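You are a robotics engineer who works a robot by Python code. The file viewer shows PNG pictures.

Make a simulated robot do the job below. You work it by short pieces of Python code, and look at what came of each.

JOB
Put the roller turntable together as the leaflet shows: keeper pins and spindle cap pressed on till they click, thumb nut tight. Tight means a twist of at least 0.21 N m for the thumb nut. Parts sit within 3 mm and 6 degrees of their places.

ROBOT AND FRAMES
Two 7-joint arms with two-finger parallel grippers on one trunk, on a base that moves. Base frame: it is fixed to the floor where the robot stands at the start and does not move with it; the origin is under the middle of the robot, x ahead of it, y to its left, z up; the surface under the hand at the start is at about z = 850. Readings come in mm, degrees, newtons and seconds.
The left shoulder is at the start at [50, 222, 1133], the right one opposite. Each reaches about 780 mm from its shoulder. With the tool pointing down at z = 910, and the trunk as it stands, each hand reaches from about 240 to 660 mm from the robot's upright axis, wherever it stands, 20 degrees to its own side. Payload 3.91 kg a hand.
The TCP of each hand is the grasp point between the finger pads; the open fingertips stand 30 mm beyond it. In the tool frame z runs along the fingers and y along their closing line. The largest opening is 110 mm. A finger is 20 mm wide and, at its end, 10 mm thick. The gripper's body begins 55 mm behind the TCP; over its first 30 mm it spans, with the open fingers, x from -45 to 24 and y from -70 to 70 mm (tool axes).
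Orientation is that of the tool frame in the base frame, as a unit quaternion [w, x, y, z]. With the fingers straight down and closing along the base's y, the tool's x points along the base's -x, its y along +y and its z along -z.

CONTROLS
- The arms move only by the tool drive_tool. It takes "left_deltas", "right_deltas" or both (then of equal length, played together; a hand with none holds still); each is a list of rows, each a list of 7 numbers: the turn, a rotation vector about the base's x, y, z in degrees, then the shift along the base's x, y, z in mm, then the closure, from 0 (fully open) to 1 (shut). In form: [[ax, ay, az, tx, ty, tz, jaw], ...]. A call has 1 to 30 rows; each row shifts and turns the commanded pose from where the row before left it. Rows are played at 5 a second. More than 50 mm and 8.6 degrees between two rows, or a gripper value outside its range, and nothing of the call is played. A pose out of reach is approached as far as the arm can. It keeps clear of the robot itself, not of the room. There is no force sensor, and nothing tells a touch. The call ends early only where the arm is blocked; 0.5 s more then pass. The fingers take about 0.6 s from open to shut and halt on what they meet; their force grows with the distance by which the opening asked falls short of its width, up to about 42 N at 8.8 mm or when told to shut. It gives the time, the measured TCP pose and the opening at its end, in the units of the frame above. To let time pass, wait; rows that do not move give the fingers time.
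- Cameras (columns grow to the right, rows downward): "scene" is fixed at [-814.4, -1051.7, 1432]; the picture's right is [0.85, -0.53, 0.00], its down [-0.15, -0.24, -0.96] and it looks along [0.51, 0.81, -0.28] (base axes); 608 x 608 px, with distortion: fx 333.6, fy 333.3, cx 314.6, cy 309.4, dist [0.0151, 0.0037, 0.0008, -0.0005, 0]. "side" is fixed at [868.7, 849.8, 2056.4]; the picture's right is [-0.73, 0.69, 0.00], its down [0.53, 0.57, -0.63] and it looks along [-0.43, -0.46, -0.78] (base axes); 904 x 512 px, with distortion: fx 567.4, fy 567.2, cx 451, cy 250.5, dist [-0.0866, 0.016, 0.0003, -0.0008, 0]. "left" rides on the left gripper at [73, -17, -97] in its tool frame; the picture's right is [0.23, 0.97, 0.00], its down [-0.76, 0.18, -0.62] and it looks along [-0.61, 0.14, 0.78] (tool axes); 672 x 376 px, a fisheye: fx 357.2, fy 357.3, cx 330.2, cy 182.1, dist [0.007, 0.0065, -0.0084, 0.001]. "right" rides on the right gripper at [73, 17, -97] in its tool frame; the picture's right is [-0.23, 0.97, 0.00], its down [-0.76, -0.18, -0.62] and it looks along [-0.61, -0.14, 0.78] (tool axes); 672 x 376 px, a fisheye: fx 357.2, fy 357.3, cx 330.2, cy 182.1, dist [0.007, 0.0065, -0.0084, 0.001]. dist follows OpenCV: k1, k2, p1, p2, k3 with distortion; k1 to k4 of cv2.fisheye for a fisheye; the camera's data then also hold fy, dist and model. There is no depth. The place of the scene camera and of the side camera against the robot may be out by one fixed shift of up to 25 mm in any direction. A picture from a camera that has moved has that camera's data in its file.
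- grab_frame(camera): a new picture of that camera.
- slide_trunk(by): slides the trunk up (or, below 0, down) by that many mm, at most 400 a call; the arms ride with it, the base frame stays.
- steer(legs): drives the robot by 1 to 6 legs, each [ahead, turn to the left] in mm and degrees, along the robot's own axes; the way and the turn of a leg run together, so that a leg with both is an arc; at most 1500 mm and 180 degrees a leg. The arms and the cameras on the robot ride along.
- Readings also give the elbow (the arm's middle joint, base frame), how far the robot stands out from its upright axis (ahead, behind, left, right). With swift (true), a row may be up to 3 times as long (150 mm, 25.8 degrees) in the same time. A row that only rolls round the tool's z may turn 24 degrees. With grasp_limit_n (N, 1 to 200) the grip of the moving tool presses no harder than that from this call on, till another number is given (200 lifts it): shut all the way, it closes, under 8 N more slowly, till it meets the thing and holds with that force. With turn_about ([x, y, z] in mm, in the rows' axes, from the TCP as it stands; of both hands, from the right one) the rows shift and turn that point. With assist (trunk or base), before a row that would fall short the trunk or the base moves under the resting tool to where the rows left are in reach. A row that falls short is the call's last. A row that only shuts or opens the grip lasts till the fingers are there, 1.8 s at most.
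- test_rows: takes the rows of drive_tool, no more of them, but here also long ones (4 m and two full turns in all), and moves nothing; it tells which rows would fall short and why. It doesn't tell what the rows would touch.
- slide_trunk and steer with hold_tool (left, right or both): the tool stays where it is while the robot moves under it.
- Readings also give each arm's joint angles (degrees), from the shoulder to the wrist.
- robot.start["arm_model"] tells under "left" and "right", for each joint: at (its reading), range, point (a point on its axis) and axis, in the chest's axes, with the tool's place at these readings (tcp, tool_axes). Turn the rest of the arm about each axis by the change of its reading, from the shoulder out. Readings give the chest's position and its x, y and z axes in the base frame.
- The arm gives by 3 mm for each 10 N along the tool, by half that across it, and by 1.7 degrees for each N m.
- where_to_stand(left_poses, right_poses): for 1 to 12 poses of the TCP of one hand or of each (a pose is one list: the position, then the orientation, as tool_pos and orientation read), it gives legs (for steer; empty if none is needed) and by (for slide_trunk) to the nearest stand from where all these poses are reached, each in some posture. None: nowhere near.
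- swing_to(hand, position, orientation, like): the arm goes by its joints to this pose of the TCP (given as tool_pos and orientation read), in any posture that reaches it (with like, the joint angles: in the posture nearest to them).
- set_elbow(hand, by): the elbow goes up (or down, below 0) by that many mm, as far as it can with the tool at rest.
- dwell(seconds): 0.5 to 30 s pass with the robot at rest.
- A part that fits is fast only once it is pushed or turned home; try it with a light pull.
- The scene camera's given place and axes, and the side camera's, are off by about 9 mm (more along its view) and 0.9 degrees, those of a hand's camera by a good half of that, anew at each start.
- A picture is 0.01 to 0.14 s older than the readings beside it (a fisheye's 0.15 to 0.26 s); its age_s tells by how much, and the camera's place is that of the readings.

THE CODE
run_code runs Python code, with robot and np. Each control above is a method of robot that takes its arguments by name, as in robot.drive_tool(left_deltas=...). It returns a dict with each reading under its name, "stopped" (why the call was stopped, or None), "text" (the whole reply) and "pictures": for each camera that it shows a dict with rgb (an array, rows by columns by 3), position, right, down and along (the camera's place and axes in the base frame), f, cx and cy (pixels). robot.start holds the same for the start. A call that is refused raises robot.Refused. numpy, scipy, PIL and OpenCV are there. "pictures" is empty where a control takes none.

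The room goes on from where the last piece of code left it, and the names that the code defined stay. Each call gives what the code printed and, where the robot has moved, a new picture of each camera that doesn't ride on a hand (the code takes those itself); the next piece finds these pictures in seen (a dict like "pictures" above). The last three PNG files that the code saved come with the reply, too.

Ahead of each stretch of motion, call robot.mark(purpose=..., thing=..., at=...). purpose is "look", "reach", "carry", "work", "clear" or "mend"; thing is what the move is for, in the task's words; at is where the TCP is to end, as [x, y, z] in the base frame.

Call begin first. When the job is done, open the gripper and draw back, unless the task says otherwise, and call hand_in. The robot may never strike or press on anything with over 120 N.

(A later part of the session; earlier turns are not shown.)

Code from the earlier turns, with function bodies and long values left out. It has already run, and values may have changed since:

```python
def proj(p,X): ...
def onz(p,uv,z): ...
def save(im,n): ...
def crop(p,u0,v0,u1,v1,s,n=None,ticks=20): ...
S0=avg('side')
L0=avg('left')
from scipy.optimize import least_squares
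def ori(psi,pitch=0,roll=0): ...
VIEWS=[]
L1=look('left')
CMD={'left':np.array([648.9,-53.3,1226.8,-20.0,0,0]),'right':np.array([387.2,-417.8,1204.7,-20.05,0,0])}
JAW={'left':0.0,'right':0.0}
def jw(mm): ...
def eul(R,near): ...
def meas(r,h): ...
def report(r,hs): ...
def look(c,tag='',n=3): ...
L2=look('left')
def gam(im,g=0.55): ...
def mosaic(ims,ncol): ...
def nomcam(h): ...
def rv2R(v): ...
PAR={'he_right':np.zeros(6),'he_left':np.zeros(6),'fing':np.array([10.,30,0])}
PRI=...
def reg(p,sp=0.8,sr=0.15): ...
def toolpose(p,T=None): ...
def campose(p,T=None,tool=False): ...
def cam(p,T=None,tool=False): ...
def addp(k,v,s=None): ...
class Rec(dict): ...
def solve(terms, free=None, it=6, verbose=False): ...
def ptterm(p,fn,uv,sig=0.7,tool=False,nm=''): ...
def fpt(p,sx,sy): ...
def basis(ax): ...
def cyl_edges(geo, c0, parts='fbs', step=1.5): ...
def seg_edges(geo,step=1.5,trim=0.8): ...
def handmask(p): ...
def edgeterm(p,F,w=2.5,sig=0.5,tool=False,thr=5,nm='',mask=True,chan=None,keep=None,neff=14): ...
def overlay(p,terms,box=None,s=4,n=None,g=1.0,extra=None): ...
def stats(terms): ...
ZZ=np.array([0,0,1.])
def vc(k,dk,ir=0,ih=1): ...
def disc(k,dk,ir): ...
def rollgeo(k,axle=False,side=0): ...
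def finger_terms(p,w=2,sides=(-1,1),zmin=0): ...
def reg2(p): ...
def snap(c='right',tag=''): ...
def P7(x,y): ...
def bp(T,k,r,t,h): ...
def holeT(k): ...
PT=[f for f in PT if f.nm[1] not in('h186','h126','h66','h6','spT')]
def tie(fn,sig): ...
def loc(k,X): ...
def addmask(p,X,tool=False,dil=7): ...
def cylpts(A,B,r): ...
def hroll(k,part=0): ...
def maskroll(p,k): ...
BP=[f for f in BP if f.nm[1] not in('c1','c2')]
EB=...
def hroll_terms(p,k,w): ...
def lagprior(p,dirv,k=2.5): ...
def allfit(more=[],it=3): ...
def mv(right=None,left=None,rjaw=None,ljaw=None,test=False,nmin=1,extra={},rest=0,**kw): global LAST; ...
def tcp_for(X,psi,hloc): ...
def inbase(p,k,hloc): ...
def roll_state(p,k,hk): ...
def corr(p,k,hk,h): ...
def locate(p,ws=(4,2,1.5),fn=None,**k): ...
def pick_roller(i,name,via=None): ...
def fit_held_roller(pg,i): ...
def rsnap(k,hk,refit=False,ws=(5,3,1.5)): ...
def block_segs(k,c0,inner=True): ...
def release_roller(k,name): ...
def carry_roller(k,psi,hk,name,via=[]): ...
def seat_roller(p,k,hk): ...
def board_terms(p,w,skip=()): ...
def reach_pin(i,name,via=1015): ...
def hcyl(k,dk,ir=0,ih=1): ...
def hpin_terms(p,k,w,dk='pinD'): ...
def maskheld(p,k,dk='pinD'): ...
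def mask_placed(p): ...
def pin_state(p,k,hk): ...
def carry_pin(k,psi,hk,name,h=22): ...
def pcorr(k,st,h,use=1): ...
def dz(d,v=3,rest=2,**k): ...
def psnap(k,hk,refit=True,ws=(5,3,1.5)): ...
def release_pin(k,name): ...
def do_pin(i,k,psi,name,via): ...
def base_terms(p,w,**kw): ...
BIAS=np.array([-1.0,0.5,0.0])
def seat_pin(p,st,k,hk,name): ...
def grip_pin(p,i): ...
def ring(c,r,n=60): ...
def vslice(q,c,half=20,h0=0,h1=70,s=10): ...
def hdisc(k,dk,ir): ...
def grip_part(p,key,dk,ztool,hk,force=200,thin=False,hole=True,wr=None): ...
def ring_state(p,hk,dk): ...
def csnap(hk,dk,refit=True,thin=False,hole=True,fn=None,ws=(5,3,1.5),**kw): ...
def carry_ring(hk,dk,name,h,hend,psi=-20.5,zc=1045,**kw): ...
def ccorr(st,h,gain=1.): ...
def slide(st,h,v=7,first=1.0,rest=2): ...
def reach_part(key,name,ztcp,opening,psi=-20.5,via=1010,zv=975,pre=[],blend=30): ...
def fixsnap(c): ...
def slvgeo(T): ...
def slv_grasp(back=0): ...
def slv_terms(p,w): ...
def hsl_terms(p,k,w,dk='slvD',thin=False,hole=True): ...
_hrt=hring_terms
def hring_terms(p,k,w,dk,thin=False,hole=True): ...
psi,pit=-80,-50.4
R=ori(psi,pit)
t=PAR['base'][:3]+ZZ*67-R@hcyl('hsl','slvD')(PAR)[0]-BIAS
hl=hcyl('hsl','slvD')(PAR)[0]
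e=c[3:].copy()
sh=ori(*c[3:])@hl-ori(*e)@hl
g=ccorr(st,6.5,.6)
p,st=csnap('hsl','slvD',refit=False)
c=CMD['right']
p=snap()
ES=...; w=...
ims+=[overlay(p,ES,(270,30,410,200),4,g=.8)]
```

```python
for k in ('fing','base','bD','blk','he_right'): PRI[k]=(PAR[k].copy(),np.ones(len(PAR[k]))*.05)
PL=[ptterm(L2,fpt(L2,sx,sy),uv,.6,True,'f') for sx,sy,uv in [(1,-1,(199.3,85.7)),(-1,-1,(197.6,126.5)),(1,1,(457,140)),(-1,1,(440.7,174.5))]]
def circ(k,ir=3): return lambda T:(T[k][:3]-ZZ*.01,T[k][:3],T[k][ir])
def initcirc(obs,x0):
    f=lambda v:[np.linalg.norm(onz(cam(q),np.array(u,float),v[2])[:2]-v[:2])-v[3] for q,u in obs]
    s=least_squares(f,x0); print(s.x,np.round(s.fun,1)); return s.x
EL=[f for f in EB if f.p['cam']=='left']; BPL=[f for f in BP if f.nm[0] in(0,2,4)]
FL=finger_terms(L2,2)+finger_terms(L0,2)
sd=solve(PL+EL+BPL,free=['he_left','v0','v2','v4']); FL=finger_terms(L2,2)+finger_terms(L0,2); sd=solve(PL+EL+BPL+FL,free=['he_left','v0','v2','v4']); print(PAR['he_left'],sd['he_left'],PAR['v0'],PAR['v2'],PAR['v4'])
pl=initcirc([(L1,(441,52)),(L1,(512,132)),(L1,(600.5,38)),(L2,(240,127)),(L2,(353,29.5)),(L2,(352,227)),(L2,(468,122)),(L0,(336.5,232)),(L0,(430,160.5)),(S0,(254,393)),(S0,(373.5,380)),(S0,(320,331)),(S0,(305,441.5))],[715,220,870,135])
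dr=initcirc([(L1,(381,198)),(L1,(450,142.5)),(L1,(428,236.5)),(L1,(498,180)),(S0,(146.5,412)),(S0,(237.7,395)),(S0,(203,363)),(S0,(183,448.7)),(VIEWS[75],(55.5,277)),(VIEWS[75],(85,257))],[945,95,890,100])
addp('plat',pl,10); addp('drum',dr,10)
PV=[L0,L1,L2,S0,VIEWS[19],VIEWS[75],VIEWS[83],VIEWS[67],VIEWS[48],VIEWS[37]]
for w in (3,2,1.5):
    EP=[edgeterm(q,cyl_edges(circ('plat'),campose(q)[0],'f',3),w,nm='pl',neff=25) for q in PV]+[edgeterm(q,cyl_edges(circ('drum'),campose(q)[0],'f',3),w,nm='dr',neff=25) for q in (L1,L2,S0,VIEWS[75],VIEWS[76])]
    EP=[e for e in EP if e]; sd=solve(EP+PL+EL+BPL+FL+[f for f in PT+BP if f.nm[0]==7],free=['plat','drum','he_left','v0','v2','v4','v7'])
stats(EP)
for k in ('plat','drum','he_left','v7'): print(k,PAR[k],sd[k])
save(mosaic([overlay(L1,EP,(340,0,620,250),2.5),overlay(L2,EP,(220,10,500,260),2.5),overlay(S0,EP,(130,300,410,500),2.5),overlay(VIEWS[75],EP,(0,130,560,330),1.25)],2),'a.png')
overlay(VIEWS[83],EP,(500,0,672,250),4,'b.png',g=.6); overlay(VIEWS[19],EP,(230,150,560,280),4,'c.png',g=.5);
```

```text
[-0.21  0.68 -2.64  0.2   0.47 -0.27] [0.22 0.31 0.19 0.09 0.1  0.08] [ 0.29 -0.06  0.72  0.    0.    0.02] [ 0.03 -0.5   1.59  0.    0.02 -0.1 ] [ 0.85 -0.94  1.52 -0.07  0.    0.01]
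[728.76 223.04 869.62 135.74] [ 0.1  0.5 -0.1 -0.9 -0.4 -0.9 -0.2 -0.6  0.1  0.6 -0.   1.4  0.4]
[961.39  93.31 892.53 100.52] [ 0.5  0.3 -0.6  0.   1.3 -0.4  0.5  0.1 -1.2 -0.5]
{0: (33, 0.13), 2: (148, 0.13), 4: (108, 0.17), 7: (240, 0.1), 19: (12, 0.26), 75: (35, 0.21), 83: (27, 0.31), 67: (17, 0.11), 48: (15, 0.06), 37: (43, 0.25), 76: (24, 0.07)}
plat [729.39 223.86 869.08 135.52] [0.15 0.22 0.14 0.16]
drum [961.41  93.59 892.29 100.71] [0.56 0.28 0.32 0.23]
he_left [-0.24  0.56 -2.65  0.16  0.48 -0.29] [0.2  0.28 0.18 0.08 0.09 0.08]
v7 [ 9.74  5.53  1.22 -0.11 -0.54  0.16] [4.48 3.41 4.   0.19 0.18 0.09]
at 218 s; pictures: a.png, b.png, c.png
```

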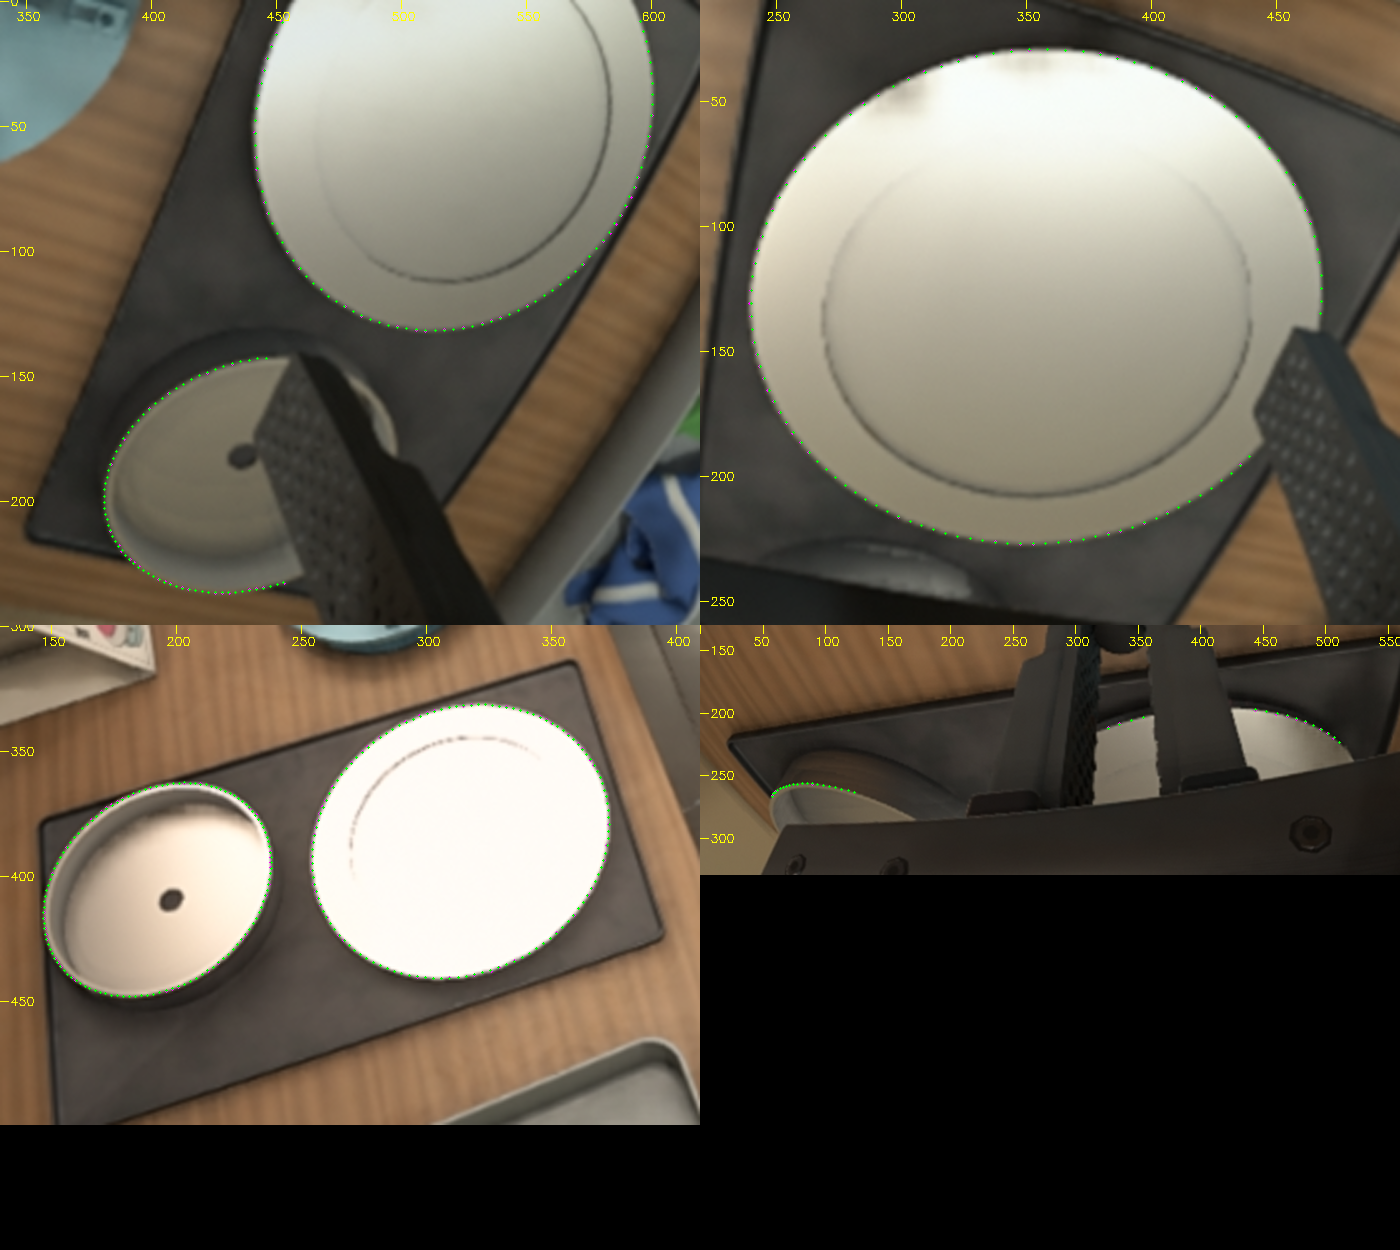

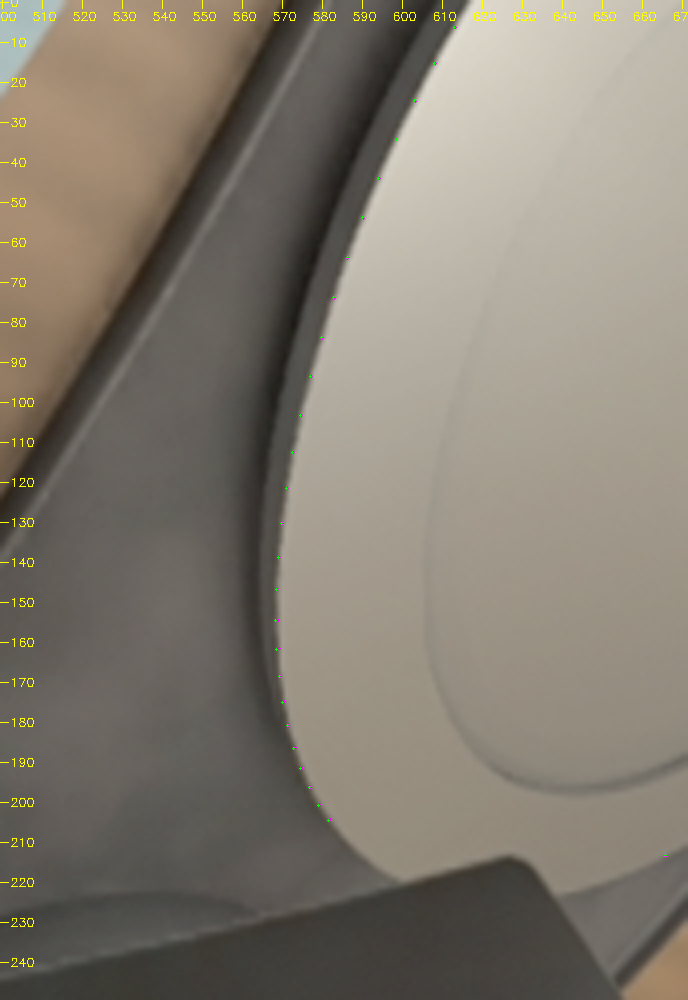

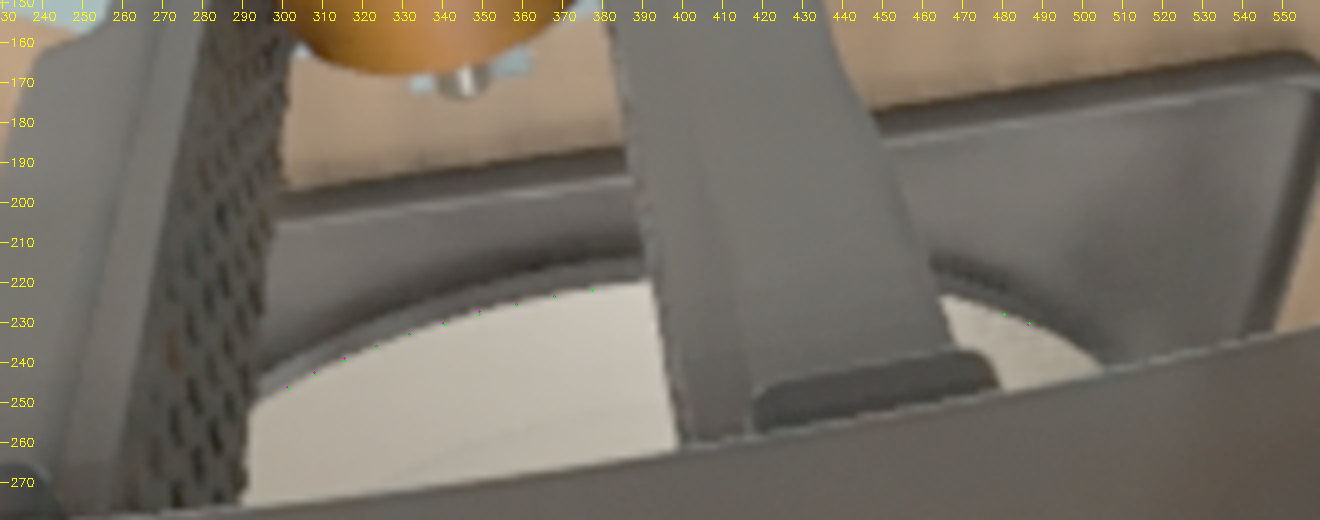

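```python
D=PAR['drum']; ang=160; gp=D[:2]+98.3*np.array([np.cos(np.radians(ang)),np.sin(np.radians(ang))]); c=CMD['right']; sw=PAR['swT']
wl=[[gp[0]-15,gp[1]+5,1030,ang-90],[gp[0],gp[1],945]]
wr=[[c[0]+7,c[1]-40,1030],[sw[0]+1,sw[1]-.5,1010,-20.5,0],[sw[0]+1,sw[1]-.5,935]]
mv(left=wl+[[gp[0],gp[1],895],[gp[0],gp[1],1050]],test=True)
assert 'every row' in mv(left=wl,right=wr,test=True)
robot.mark(purpose='reach',thing='drum',at=[gp[0],gp[1],895])
mv(left=wl,right=wr,ljaw=[(0,0),(.3,jw(34))],rjaw=[(0,JAW['right']),(.4,jw(48))],blend=30,acc=9,vend=5,rest=3)
L3=snap('left'); Rw=snap()
crop(L3,0,0,672,376,2.2,'a.png',50); crop(Rw,0,0,672,376,2,'b.png',50);
```

```text
22 rows: every row is in reach
17 rows: every row is in reach
right t 222.7 cmd [498.8, -391.3, 935.0, -20.5, 0.0, 0.0] err [-1.7, -0.6, 0.7] [-0.11, 0.02, -0.01] w 47.8 q [66, 69, -76, 100, 80, -82, 31] chest [227.4, 92.5, 1209.9] 
left t 222.7 cmd [869.0, 127.2, 945.0, 70.0, 0.0, 0.0] err [-0.3, -0.9, 2.7] [-0.28, -0.2, -0.11] w 34.3 q [85, 27, -98, 50, -86, 79, -67] chest [227.4, 92.5, 1209.9]
at 223 s; pictures: scene, side, a.png, b.png
```

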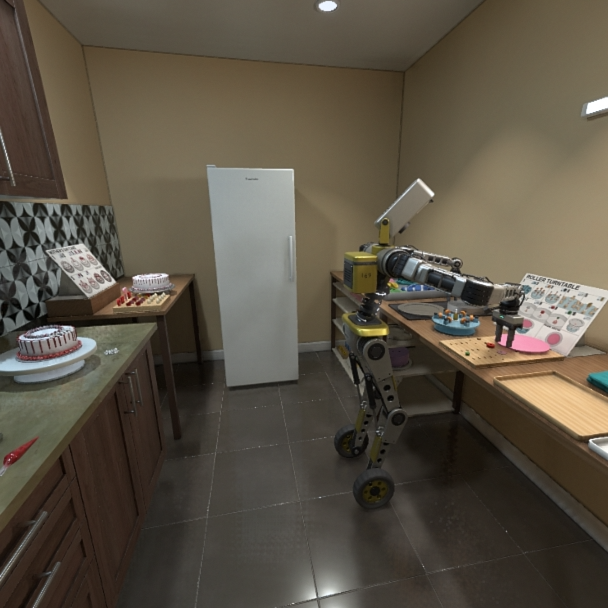

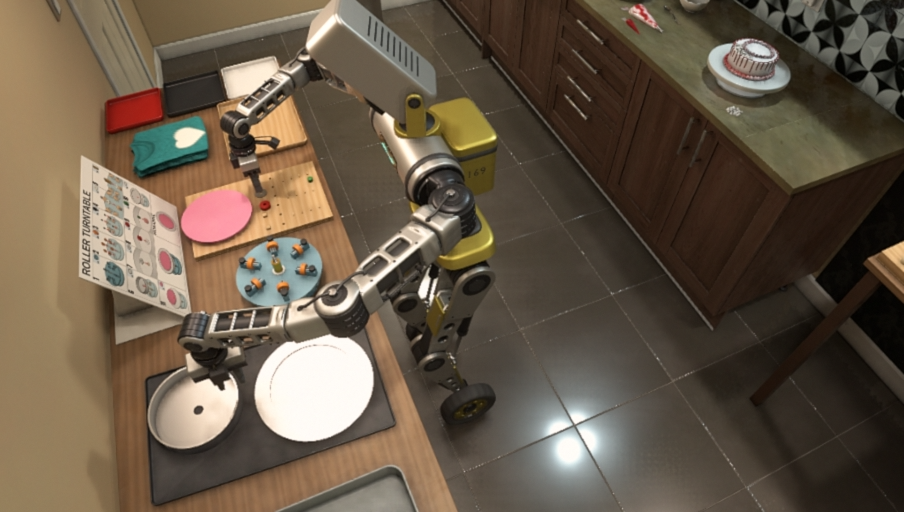

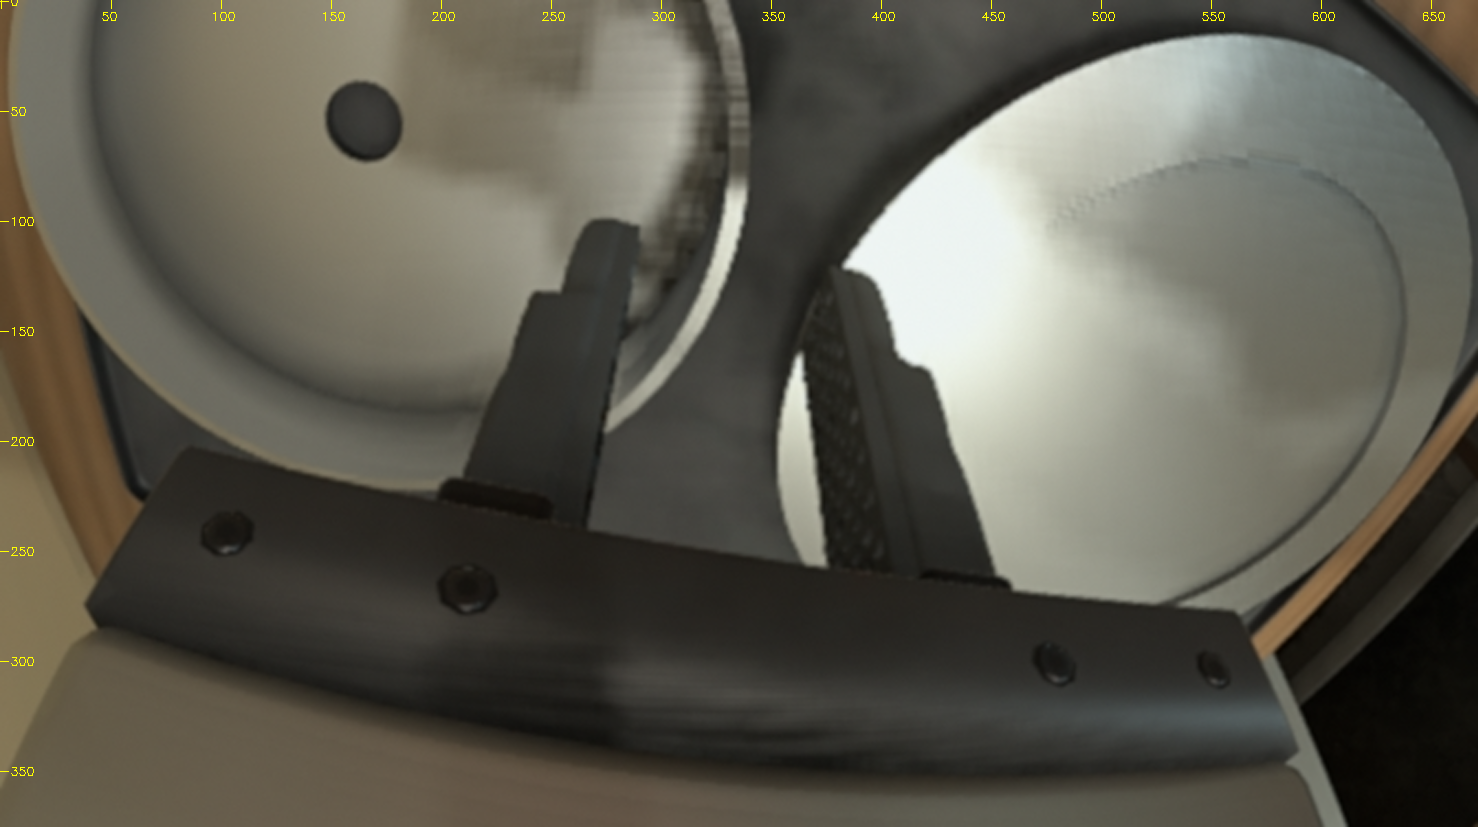

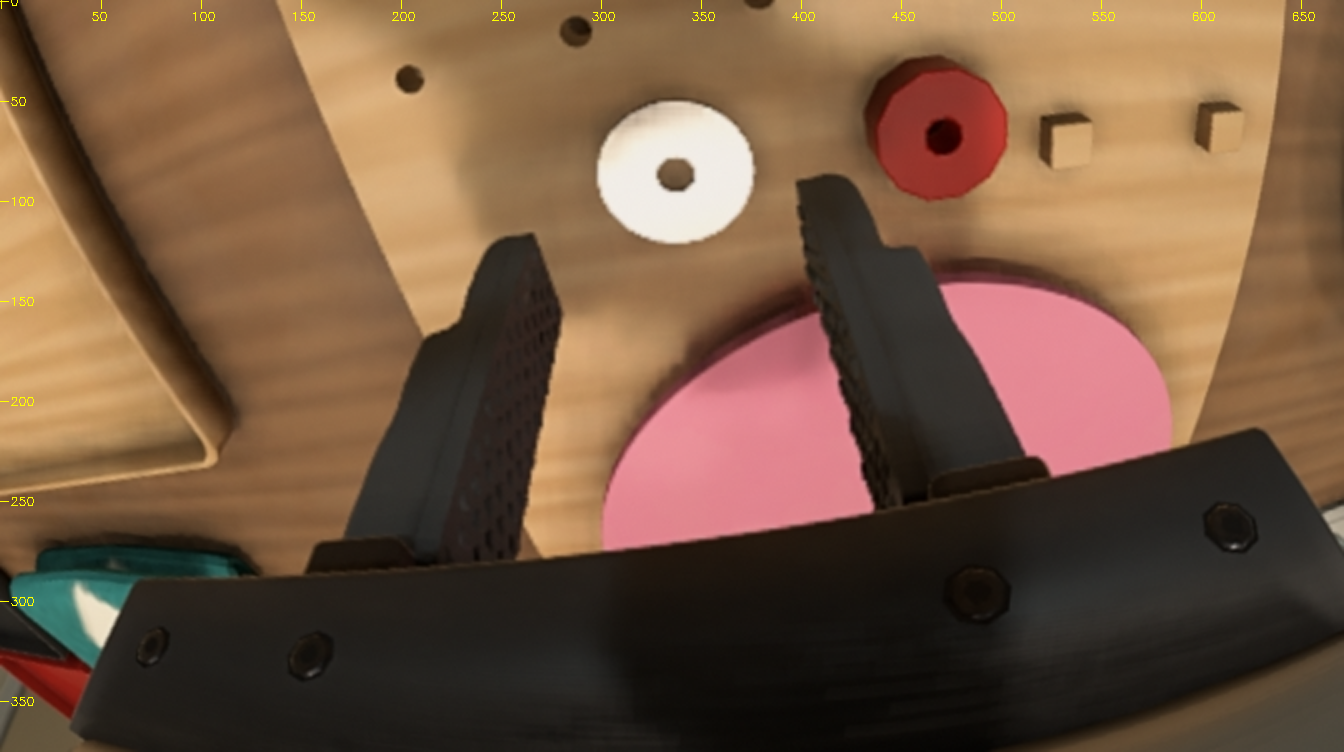

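```python
PRI['v%d'%L3['id']][1][:3]=1.2
addp('drD',[96.5,11.6,33],[2,1,4])  # inner radius, hole radius, depth of floor under the rim
def dr_in(T): return T['drum'][:3]-ZZ*.01,T['drum'][:3],T['drD'][0]
def dr_hole(T): c=T['drum'][:3]-ZZ*T['drD'][2]; return c-ZZ*.01,c,T['drD'][1]
base_ts=PL+EL+BPL+FL+[f for f in PT+BP if f.nm[0]==7]
for w in (4,3,2,1.5):
    c0=campose(L3)[0]
    E3=[edgeterm(L3,cyl_edges(circ('plat'),c0,'f',3),w,nm='pl',neff=25),edgeterm(L3,cyl_edges(circ('drum'),c0,'f',2),min(w,2.5),nm='dr',neff=25,thr=3),edgeterm(L3,cyl_edges(dr_in,c0,'f',2),min(w,2.5),nm='di',keep=lambda X,uv:uv[:,0]>270)]
    E3+=[edgeterm(q,cyl_edges(dr_hole,campose(q)[0],'f',1),w,nm='dh') for q in (L3,L1,S0)]+finger_terms(L3,2)
    E3=[e for e in E3 if e]; sd=solve(EP+E3+base_ts,free=['plat','drum','drD','he_left','v0','v2','v4','v7','v%d'%L3['id']],it=3)
for k in ('plat','drum','drD','he_left','v%d'%L3['id']): print(k,PAR[k],sd[k])
t,R=toolpose(L3); print('drum centre in tool',R.T@(PAR['drum'][:3]-t))
overlay(L3,E3,(0,0,420,260),3.5,'a.png');
```

```text
plat [729.35 223.81 869.12 135.5 ] [0.15 0.21 0.14 0.15]
drum [961.72  93.66 892.   100.62] [0.43 0.25 0.24 0.19]
drD [96.3  11.31 33.16] [0.2  0.09 0.25]
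he_left [-0.26  0.92 -2.77  0.26  0.51 -0.21] [0.18 0.2  0.16 0.06 0.08 0.06]
v113 [ 0.31 -2.3   2.81 -0.23 -0.18 -0.12] [0.31 0.2  0.23 0.09 0.07 0.07]
drum centre in tool [ -2.59 -97.25  56.22]
at 223 s; pictures: a.png
```

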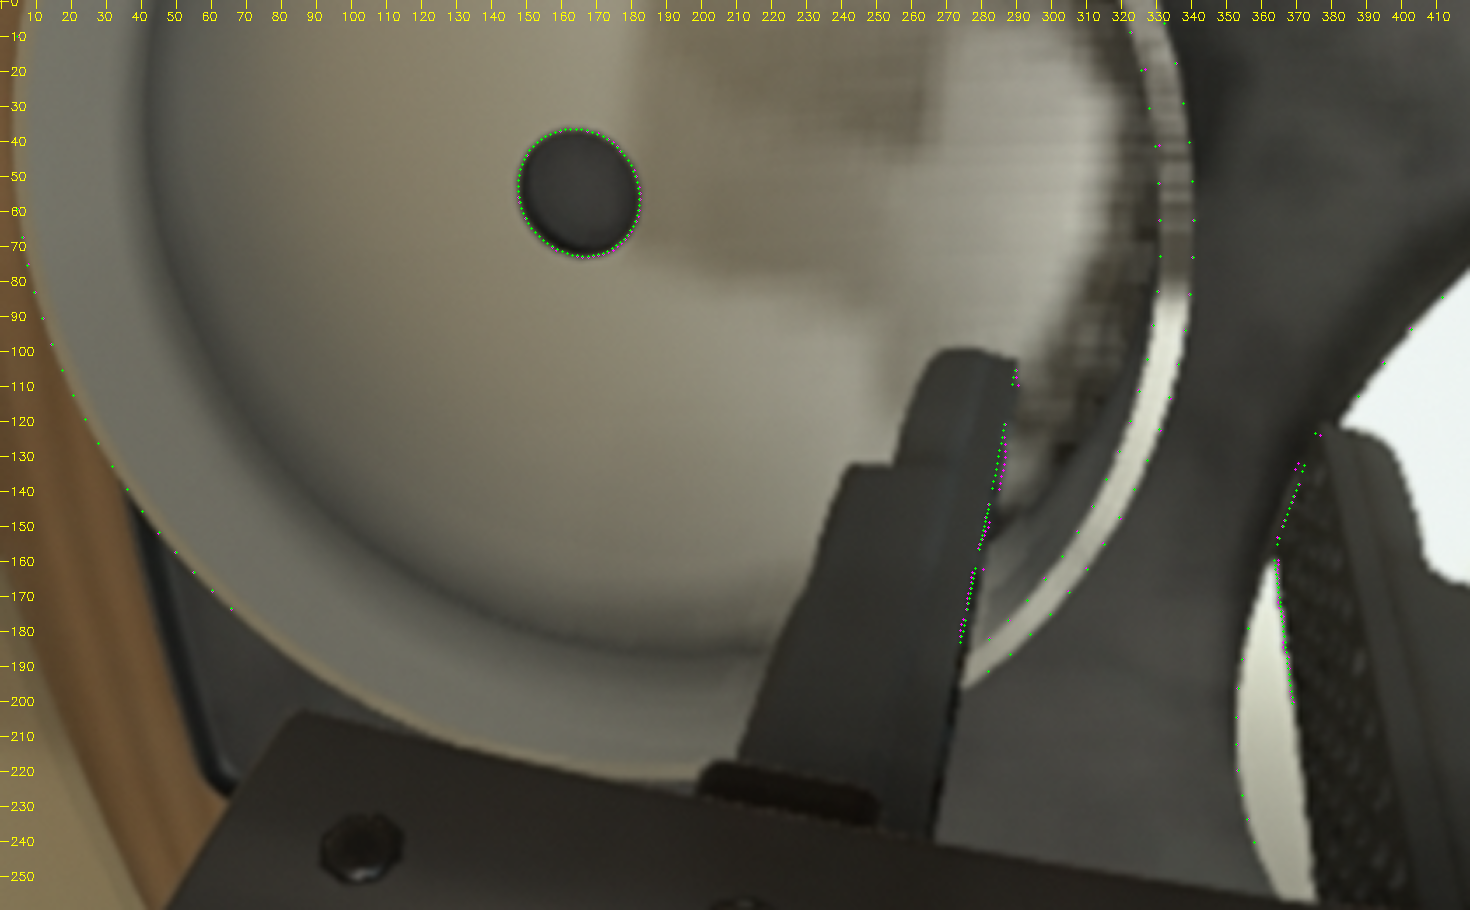

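```python
t,R=toolpose(L3); h=R.T@(PAR['drum'][:3]-t); d=R@(h-[0,-98.3,0.5]); d[2]+=1.0; g=CMD['left'][:3]+d; c=CMD['left']; print(g)
mv(left=[[g[0],g[1],c[2]-15],list(g)],ljaw=jw(22),v=14,acc=6,vend=4,blend=6,rest=2)
mv(ljaw=1.0,extra=dict(grasp_limit_n=200))
L4=snap('left'); PRI['v%d'%L4['id']][1][:3]=1.5
E4L=locate(L4,(4,2,1.5),lambda q,w:[edgeterm(q,cyl_edges(circ('plat'),campose(q)[0],'f',3),w,nm='pl',neff=25),edgeterm(q,cyl_edges(dr_hole,campose(q)[0],'f',1),w,nm='dh'),edgeterm(q,cyl_edges(circ('drum'),campose(q)[0],'f',2),w,nm='dr',neff=25,thr=3)])
t,R=toolpose(L4); h=R.T@(PAR['drum'][:3]-t); print('drum in tool',h,PAR['v%d'%L4['id']])
addp('hdr',[h[0],h[1],h[2],0,0],[1.5,1,1.5,3,3])
def hdr_ax(T): return rv2R([T['hdr'][3],T['hdr'][4],0])@ZZ
def hdr_c(dep,r): return lambda T:(T['hdr'][:3]+hdr_ax(T)*(dep(T)+.01),T['hdr'][:3]+hdr_ax(T)*dep(T),r(T))
H_OUT=hdr_c(lambda T:0,lambda T:T['drum'][3]); H_IN=hdr_c(lambda T:0,lambda T:T['drD'][0]); H_HOLE=hdr_c(lambda T:T['drD'][2],lambda T:T['drD'][1])
def hdr_terms(q,w,hole=True):
    c0=campose(q,tool=True)[0]
    out=[edgeterm(q,cyl_edges(H_OUT,c0,'f',2),w,tool=True,nm='o',neff=25,thr=3),edgeterm(q,cyl_edges(H_IN,c0,'f',2),min(w,3),tool=True,nm='i',keep=lambda X,uv:uv[:,0]>270)]
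    if hole: out.append(edgeterm(q,cyl_edges(H_HOLE,c0,'f',1),w,tool=True,nm='h',thr=3))
    return [f for f in out if f]
robot.mark(purpose='carry',thing='drum',at=[545,-20,968])
c=CMD['left']; mv(left=[[c[0],c[1],c[2]+30]],v=8,acc=3,rest=2)
L5=snap('left')
save(mosaic([overlay(L4,E4L,(0,0,420,260),2.2),overlay(L5,hdr_terms(L5,4),(0,0,420,260),2.2)],1),'a.png')
```

```text
[869.12 129.78 890.27]
left t 224.6 cmd [869.1, 129.8, 890.3, 70.0, 0.0, 0.0] err [0.7, 0.0, 0.7] [-0.28, -0.2, -0.11] w 22.3 q [79, 25, -98, 45, -87, 74, -69] chest [227.4, 92.5, 1209.9] 
left t 225.2 cmd [869.1, 129.8, 890.3, 70.0, 0.0, 0.0] err [0.9, -0.4, 0.9] [-0.09, -0.07, -0.2] w 3.9 q [79, 25, -98, 44, -87, 74, -70] chest [227.2, 92.4, 1209.9] 
{115: (113, 0.15)}
drum in tool [  0.99 -98.01  -0.01] [ 0.89 -1.56  1.84 -0.06  0.1  -0.07]
left t 227.1 cmd [869.1, 129.8, 920.3, 70.0, 0.0, 0.0] err [-0.0, 0.5, 1.2] [-0.08, 0.51, -0.11] w 3.9 q [83, 27, -98, 48, -86, 77, -68] chest [227.7, 92.5, 1209.5]
at 227 s; pictures: scene, side, a.png
```

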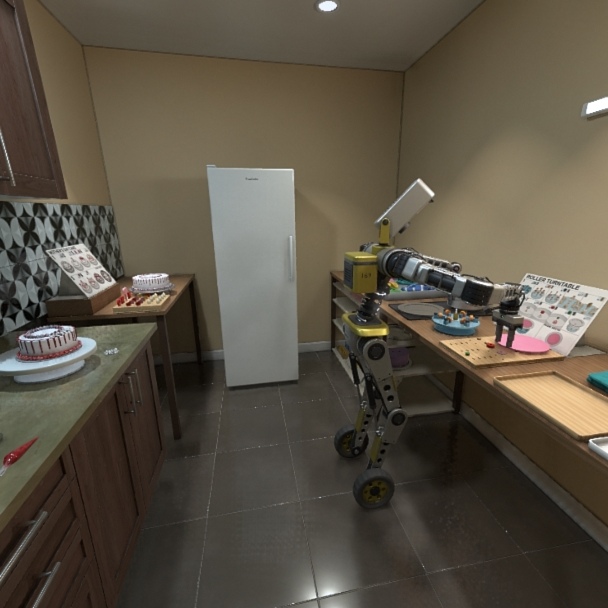

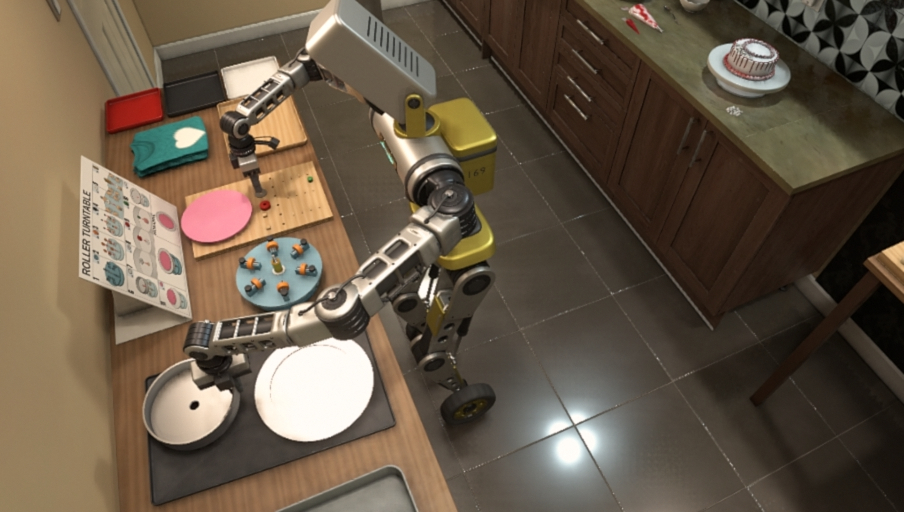

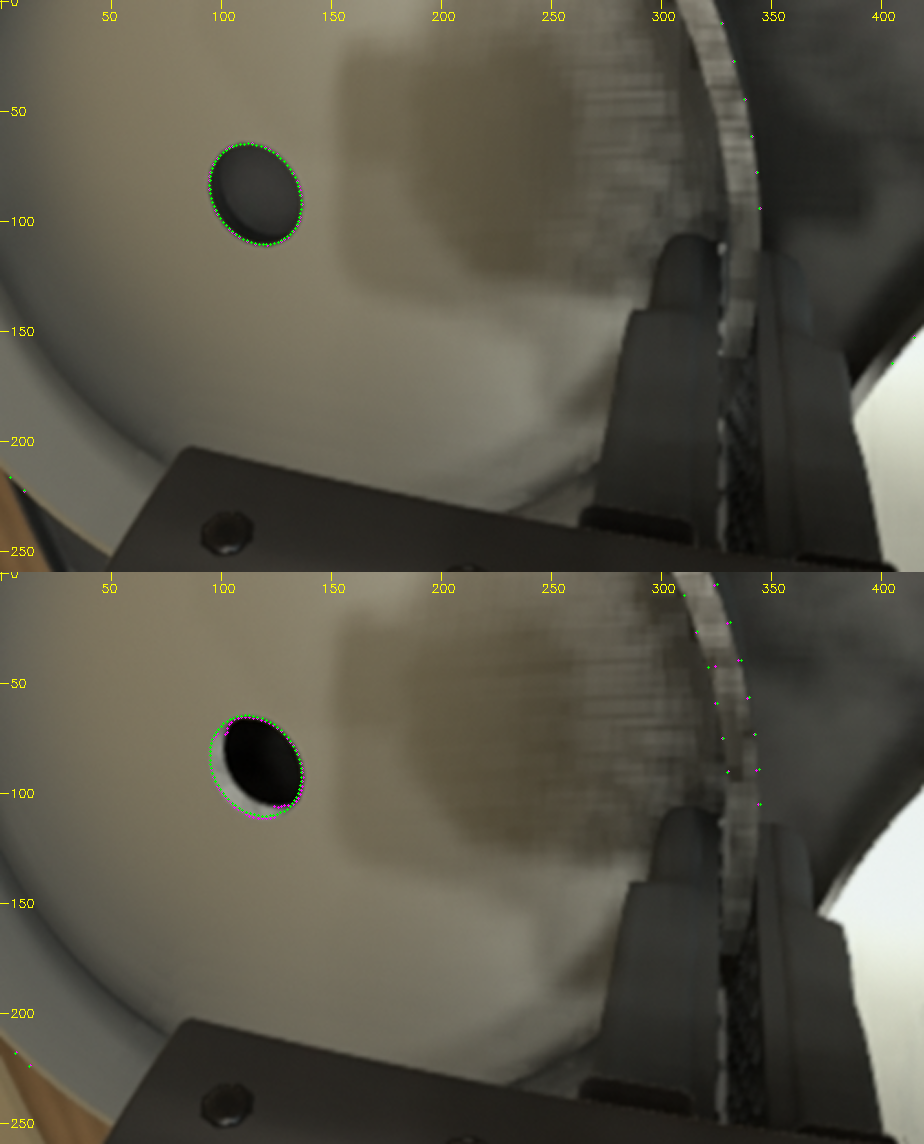

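```python
psi=45; hl=PAR['hdr'][:3]+ZZ*37; t=tcp_for(PAR['base'][:3]+ZZ*72,psi,hl); c=CMD['left']; print(t)
wl=[[c[0],c[1],1030],[t[0],t[1],1035,psi],list(t)]
assert 'every row' in mv(left=wl+[[t[0],t[1],t[2]-42]],test=True)
mv(left=wl,v=28,acc=6,vend=4,blend=30,rest=3)
L6=snap('left'); Rw2=look('right')
ex=np.vstack([proj(cam(L6),ring(PAR['base'][:3],110.1,150)),proj(cam(L6),ring(PAR['base'][:3]+ZZ*61,3,12))])
overlay(L6,hdr_terms(L6,2),None,2.2,'a.png',extra=ex); 
```

```text
[ 550.73  -12.86 1008.98]
17 rows: every row is in reach
left t 232.4 cmd [550.7, -12.9, 1009.0, 45.0, 0.0, 0.0] err [0.3, -0.2, 0.1] [0.0, 0.0, 0.18] w 3.9 q [95, 18, -97, 112, -87, 82, -21] chest [227.4, 92.5, 1209.6]
at 232 s; pictures: scene, side, a.png
```

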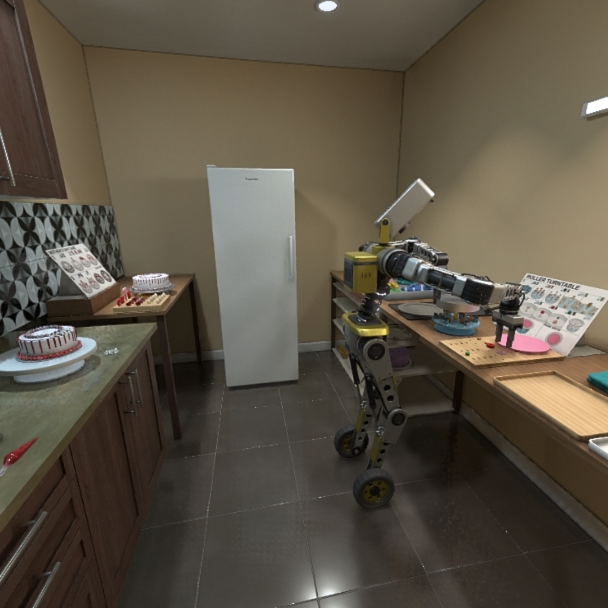

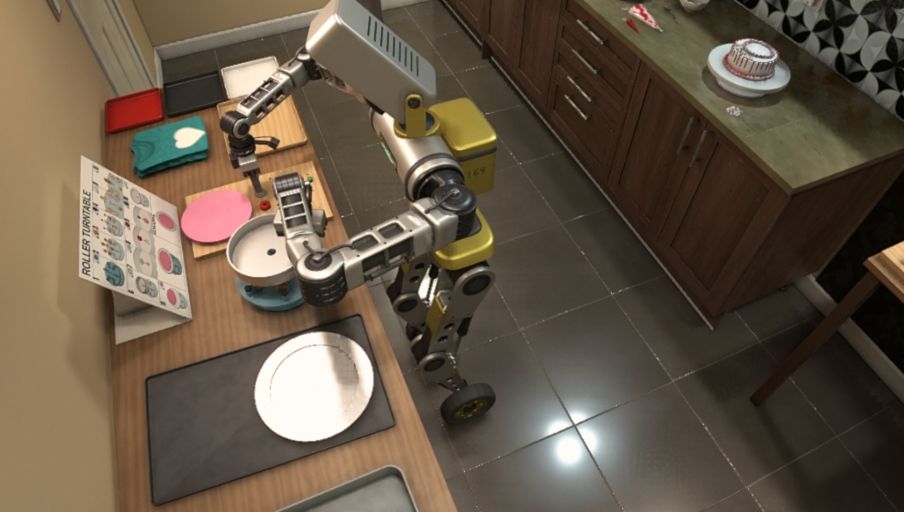

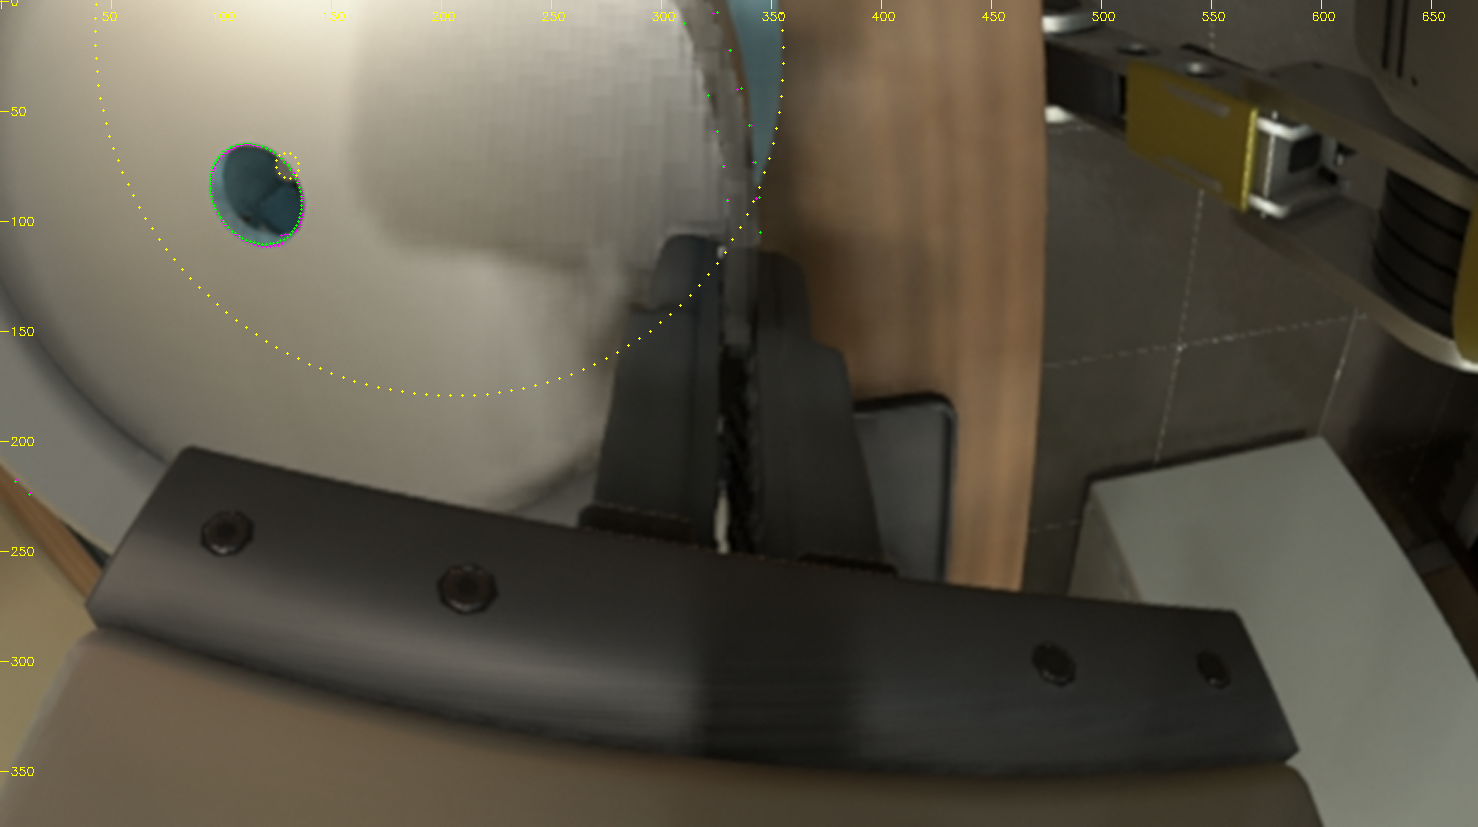

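```python
c=CMD['left']; mv(left=[[c[0],c[1],c[2]-31.5]],v=8,acc=3,rest=2)
L7=snap('left')
def exm(q): 
    b=PAR['base'][:3]; return np.vstack([proj(cam(q),ring(b,110.1,250)),proj(cam(q),ring(b+ZZ*61,3,16)),proj(cam(q),ring(b+ZZ*37.6,10.9,40))])
overlay(L7,hdr_terms(L7,2),(50,40,170,140),10,'a.png',extra=exm(L7),g=.8); overlay(L7,[],(290,0,400,130),6,'b.png',extra=exm(L7),g=.8);
```

```text
left t 234.3 cmd [550.7, -12.9, 977.5, 45.0, 0.0, 0.0] err [-1.8, 0.5, 0.4] [0.0, 0.0, 0.18] w 3.9 q [92, 18, -101, 112, -91, 79, -20] chest [227.3, 93.0, 1210.9]
at 234 s; pictures: scene, side, a.png, b.png
```

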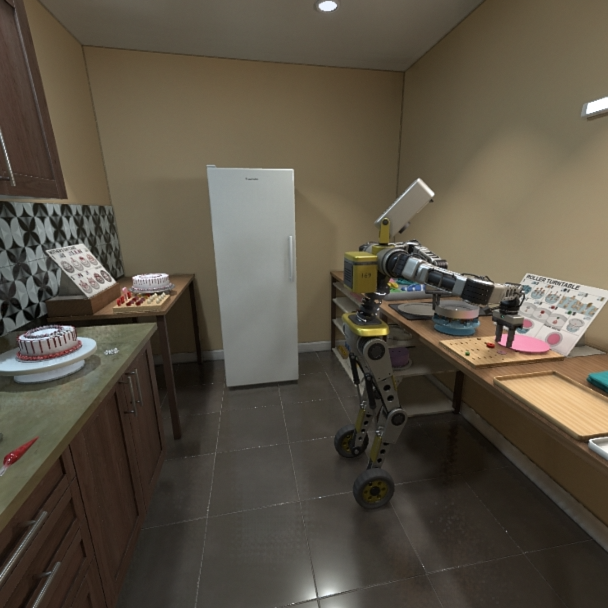

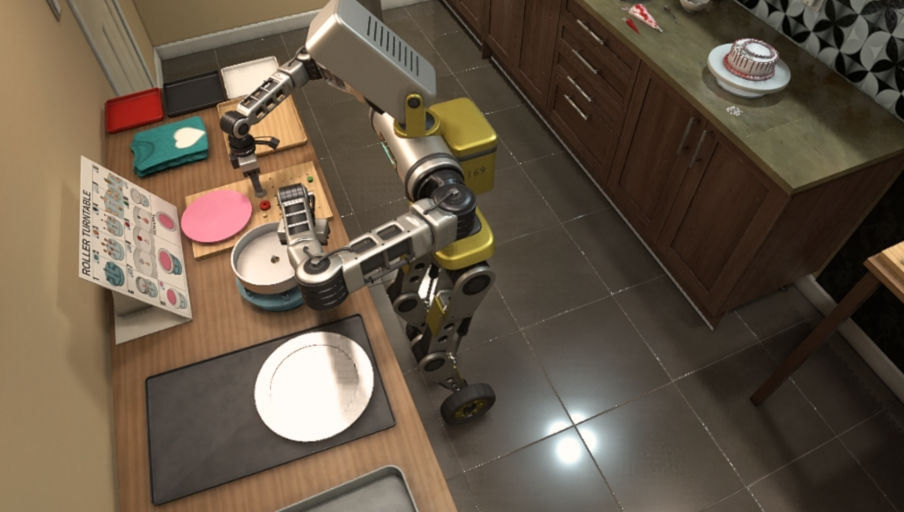

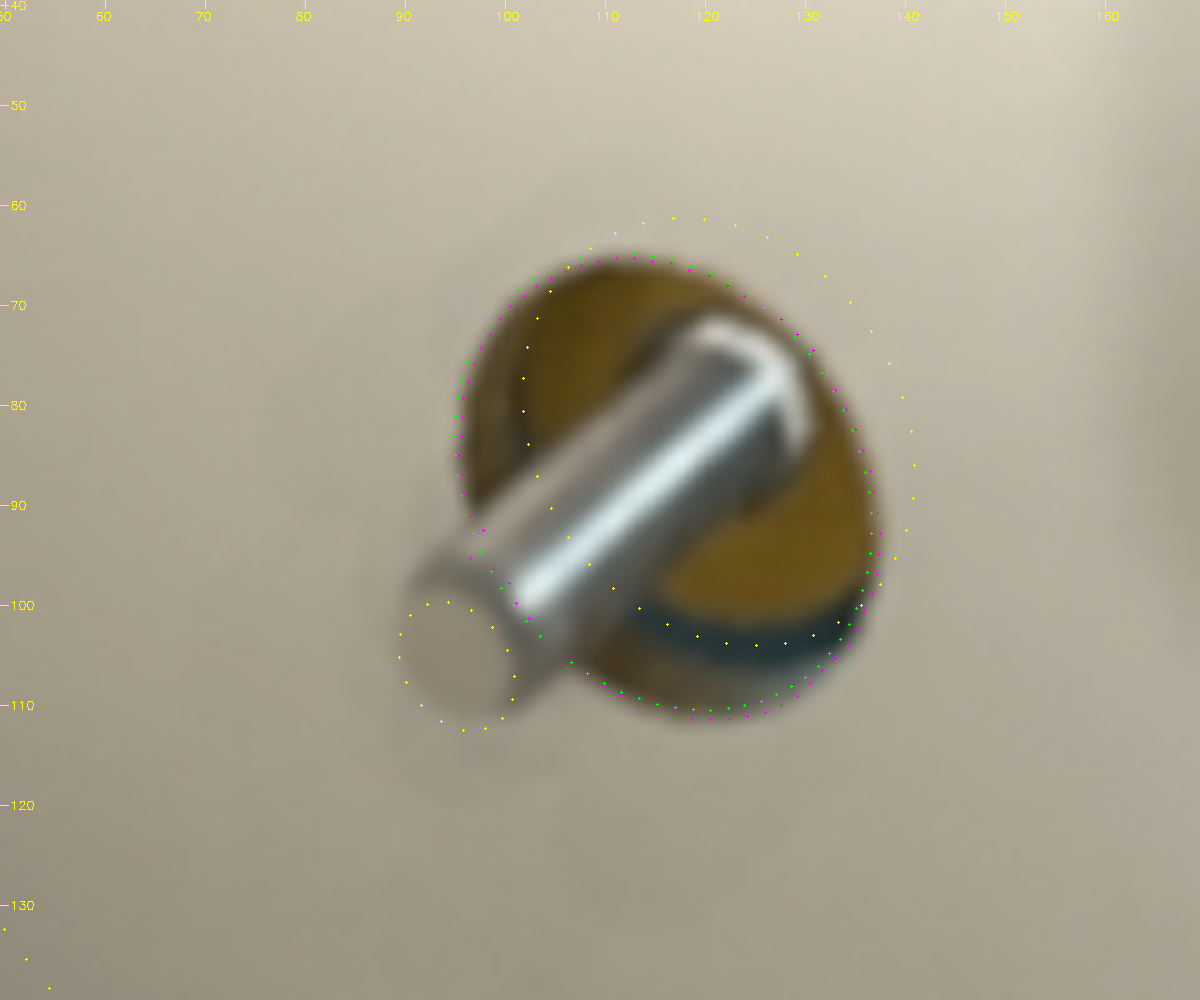

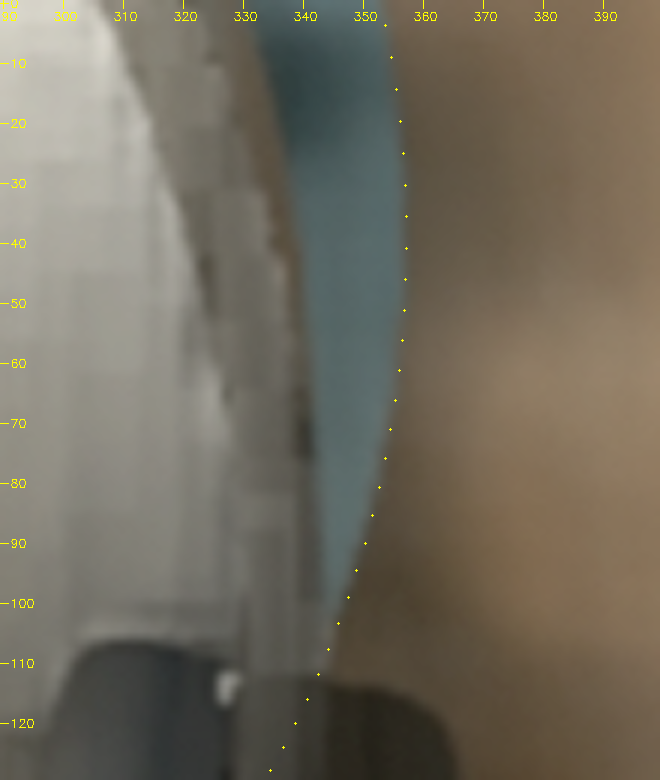

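```python
def drum_state(q,sleeve_keep=None):
    v='v%d'%q['id']; PRI[v][1][:3]=[1.2,1.2,.8]
    for w in (3,1.5):
        c0=campose(q)[0]; B=lambda T:T['base'][:3]
        E=[edgeterm(q,cyl_edges(lambda T:(B(T)-ZZ*.01,B(T),T['bD'][3]),c0,'f',2),w,nm='deck',mask=False,thr=3,keep=lambda X,uv:(uv[:,0]>347)&(uv[:,1]<105)),
           edgeterm(q,cyl_edges(lambda T:(B(T)+ZZ*37.59,B(T)+ZZ*37.6,T['slvD'][0]),c0,'f',.5),w,nm='slv',thr=3,keep=sleeve_keep),
           edgeterm(q,cyl_edges(lambda T:(B(T)+ZZ*44,B(T)+ZZ*59,3.95),c0,'s',.7),min(w,2),nm='thr',thr=3)]
        c1=campose(q,tool=True)[0]; sp=proj(cam(q),PAR['base'][:3]+ZZ*55)
        E.append(edgeterm(q,cyl_edges(H_HOLE,c1,'f',1),w,tool=True,nm='h',thr=3,keep=lambda X,uv:np.linalg.norm(uv-sp,axis=1)>12))
        E=[e for e in E if e]; solve(E,free=[v,'hdr'])
    t,R=toolpose(q); u=t+R@(PAR['hdr'][:3]+hdr_ax(PAR)*37)-PAR['base'][:3]; q['E']=E
    print('hdr',PAR['hdr'],'underside centre',u,'tilt',np.degrees((R@-hdr_ax(PAR))[:2]),'pose err',PAR[v]); return u
PRI['hdr']=(PAR['hdr'].copy(),np.array([.5,.3,.3,.3,.3]))
u=drum_state(L7,lambda X,uv:((uv[:,1]>98)&(uv[:,0]>116)&(uv[:,0]<134))|((uv[:,0]<106)&(uv[:,1]>70)&(uv[:,1]<84)))
overlay(L7,L7['E'],(50,40,170,140),10,'a.png',extra=exm(L7)[-56:-40],g=.8);
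```

```text
hdr [  0.76 -97.76   0.    -0.09  -0.11] underside centre [-0.68  1.1  41.22] tilt [ 0.01 -0.22] pose err [-0.84  0.44  0.85  0.08  0.02  0.16]
at 234 s; pictures: a.png
```

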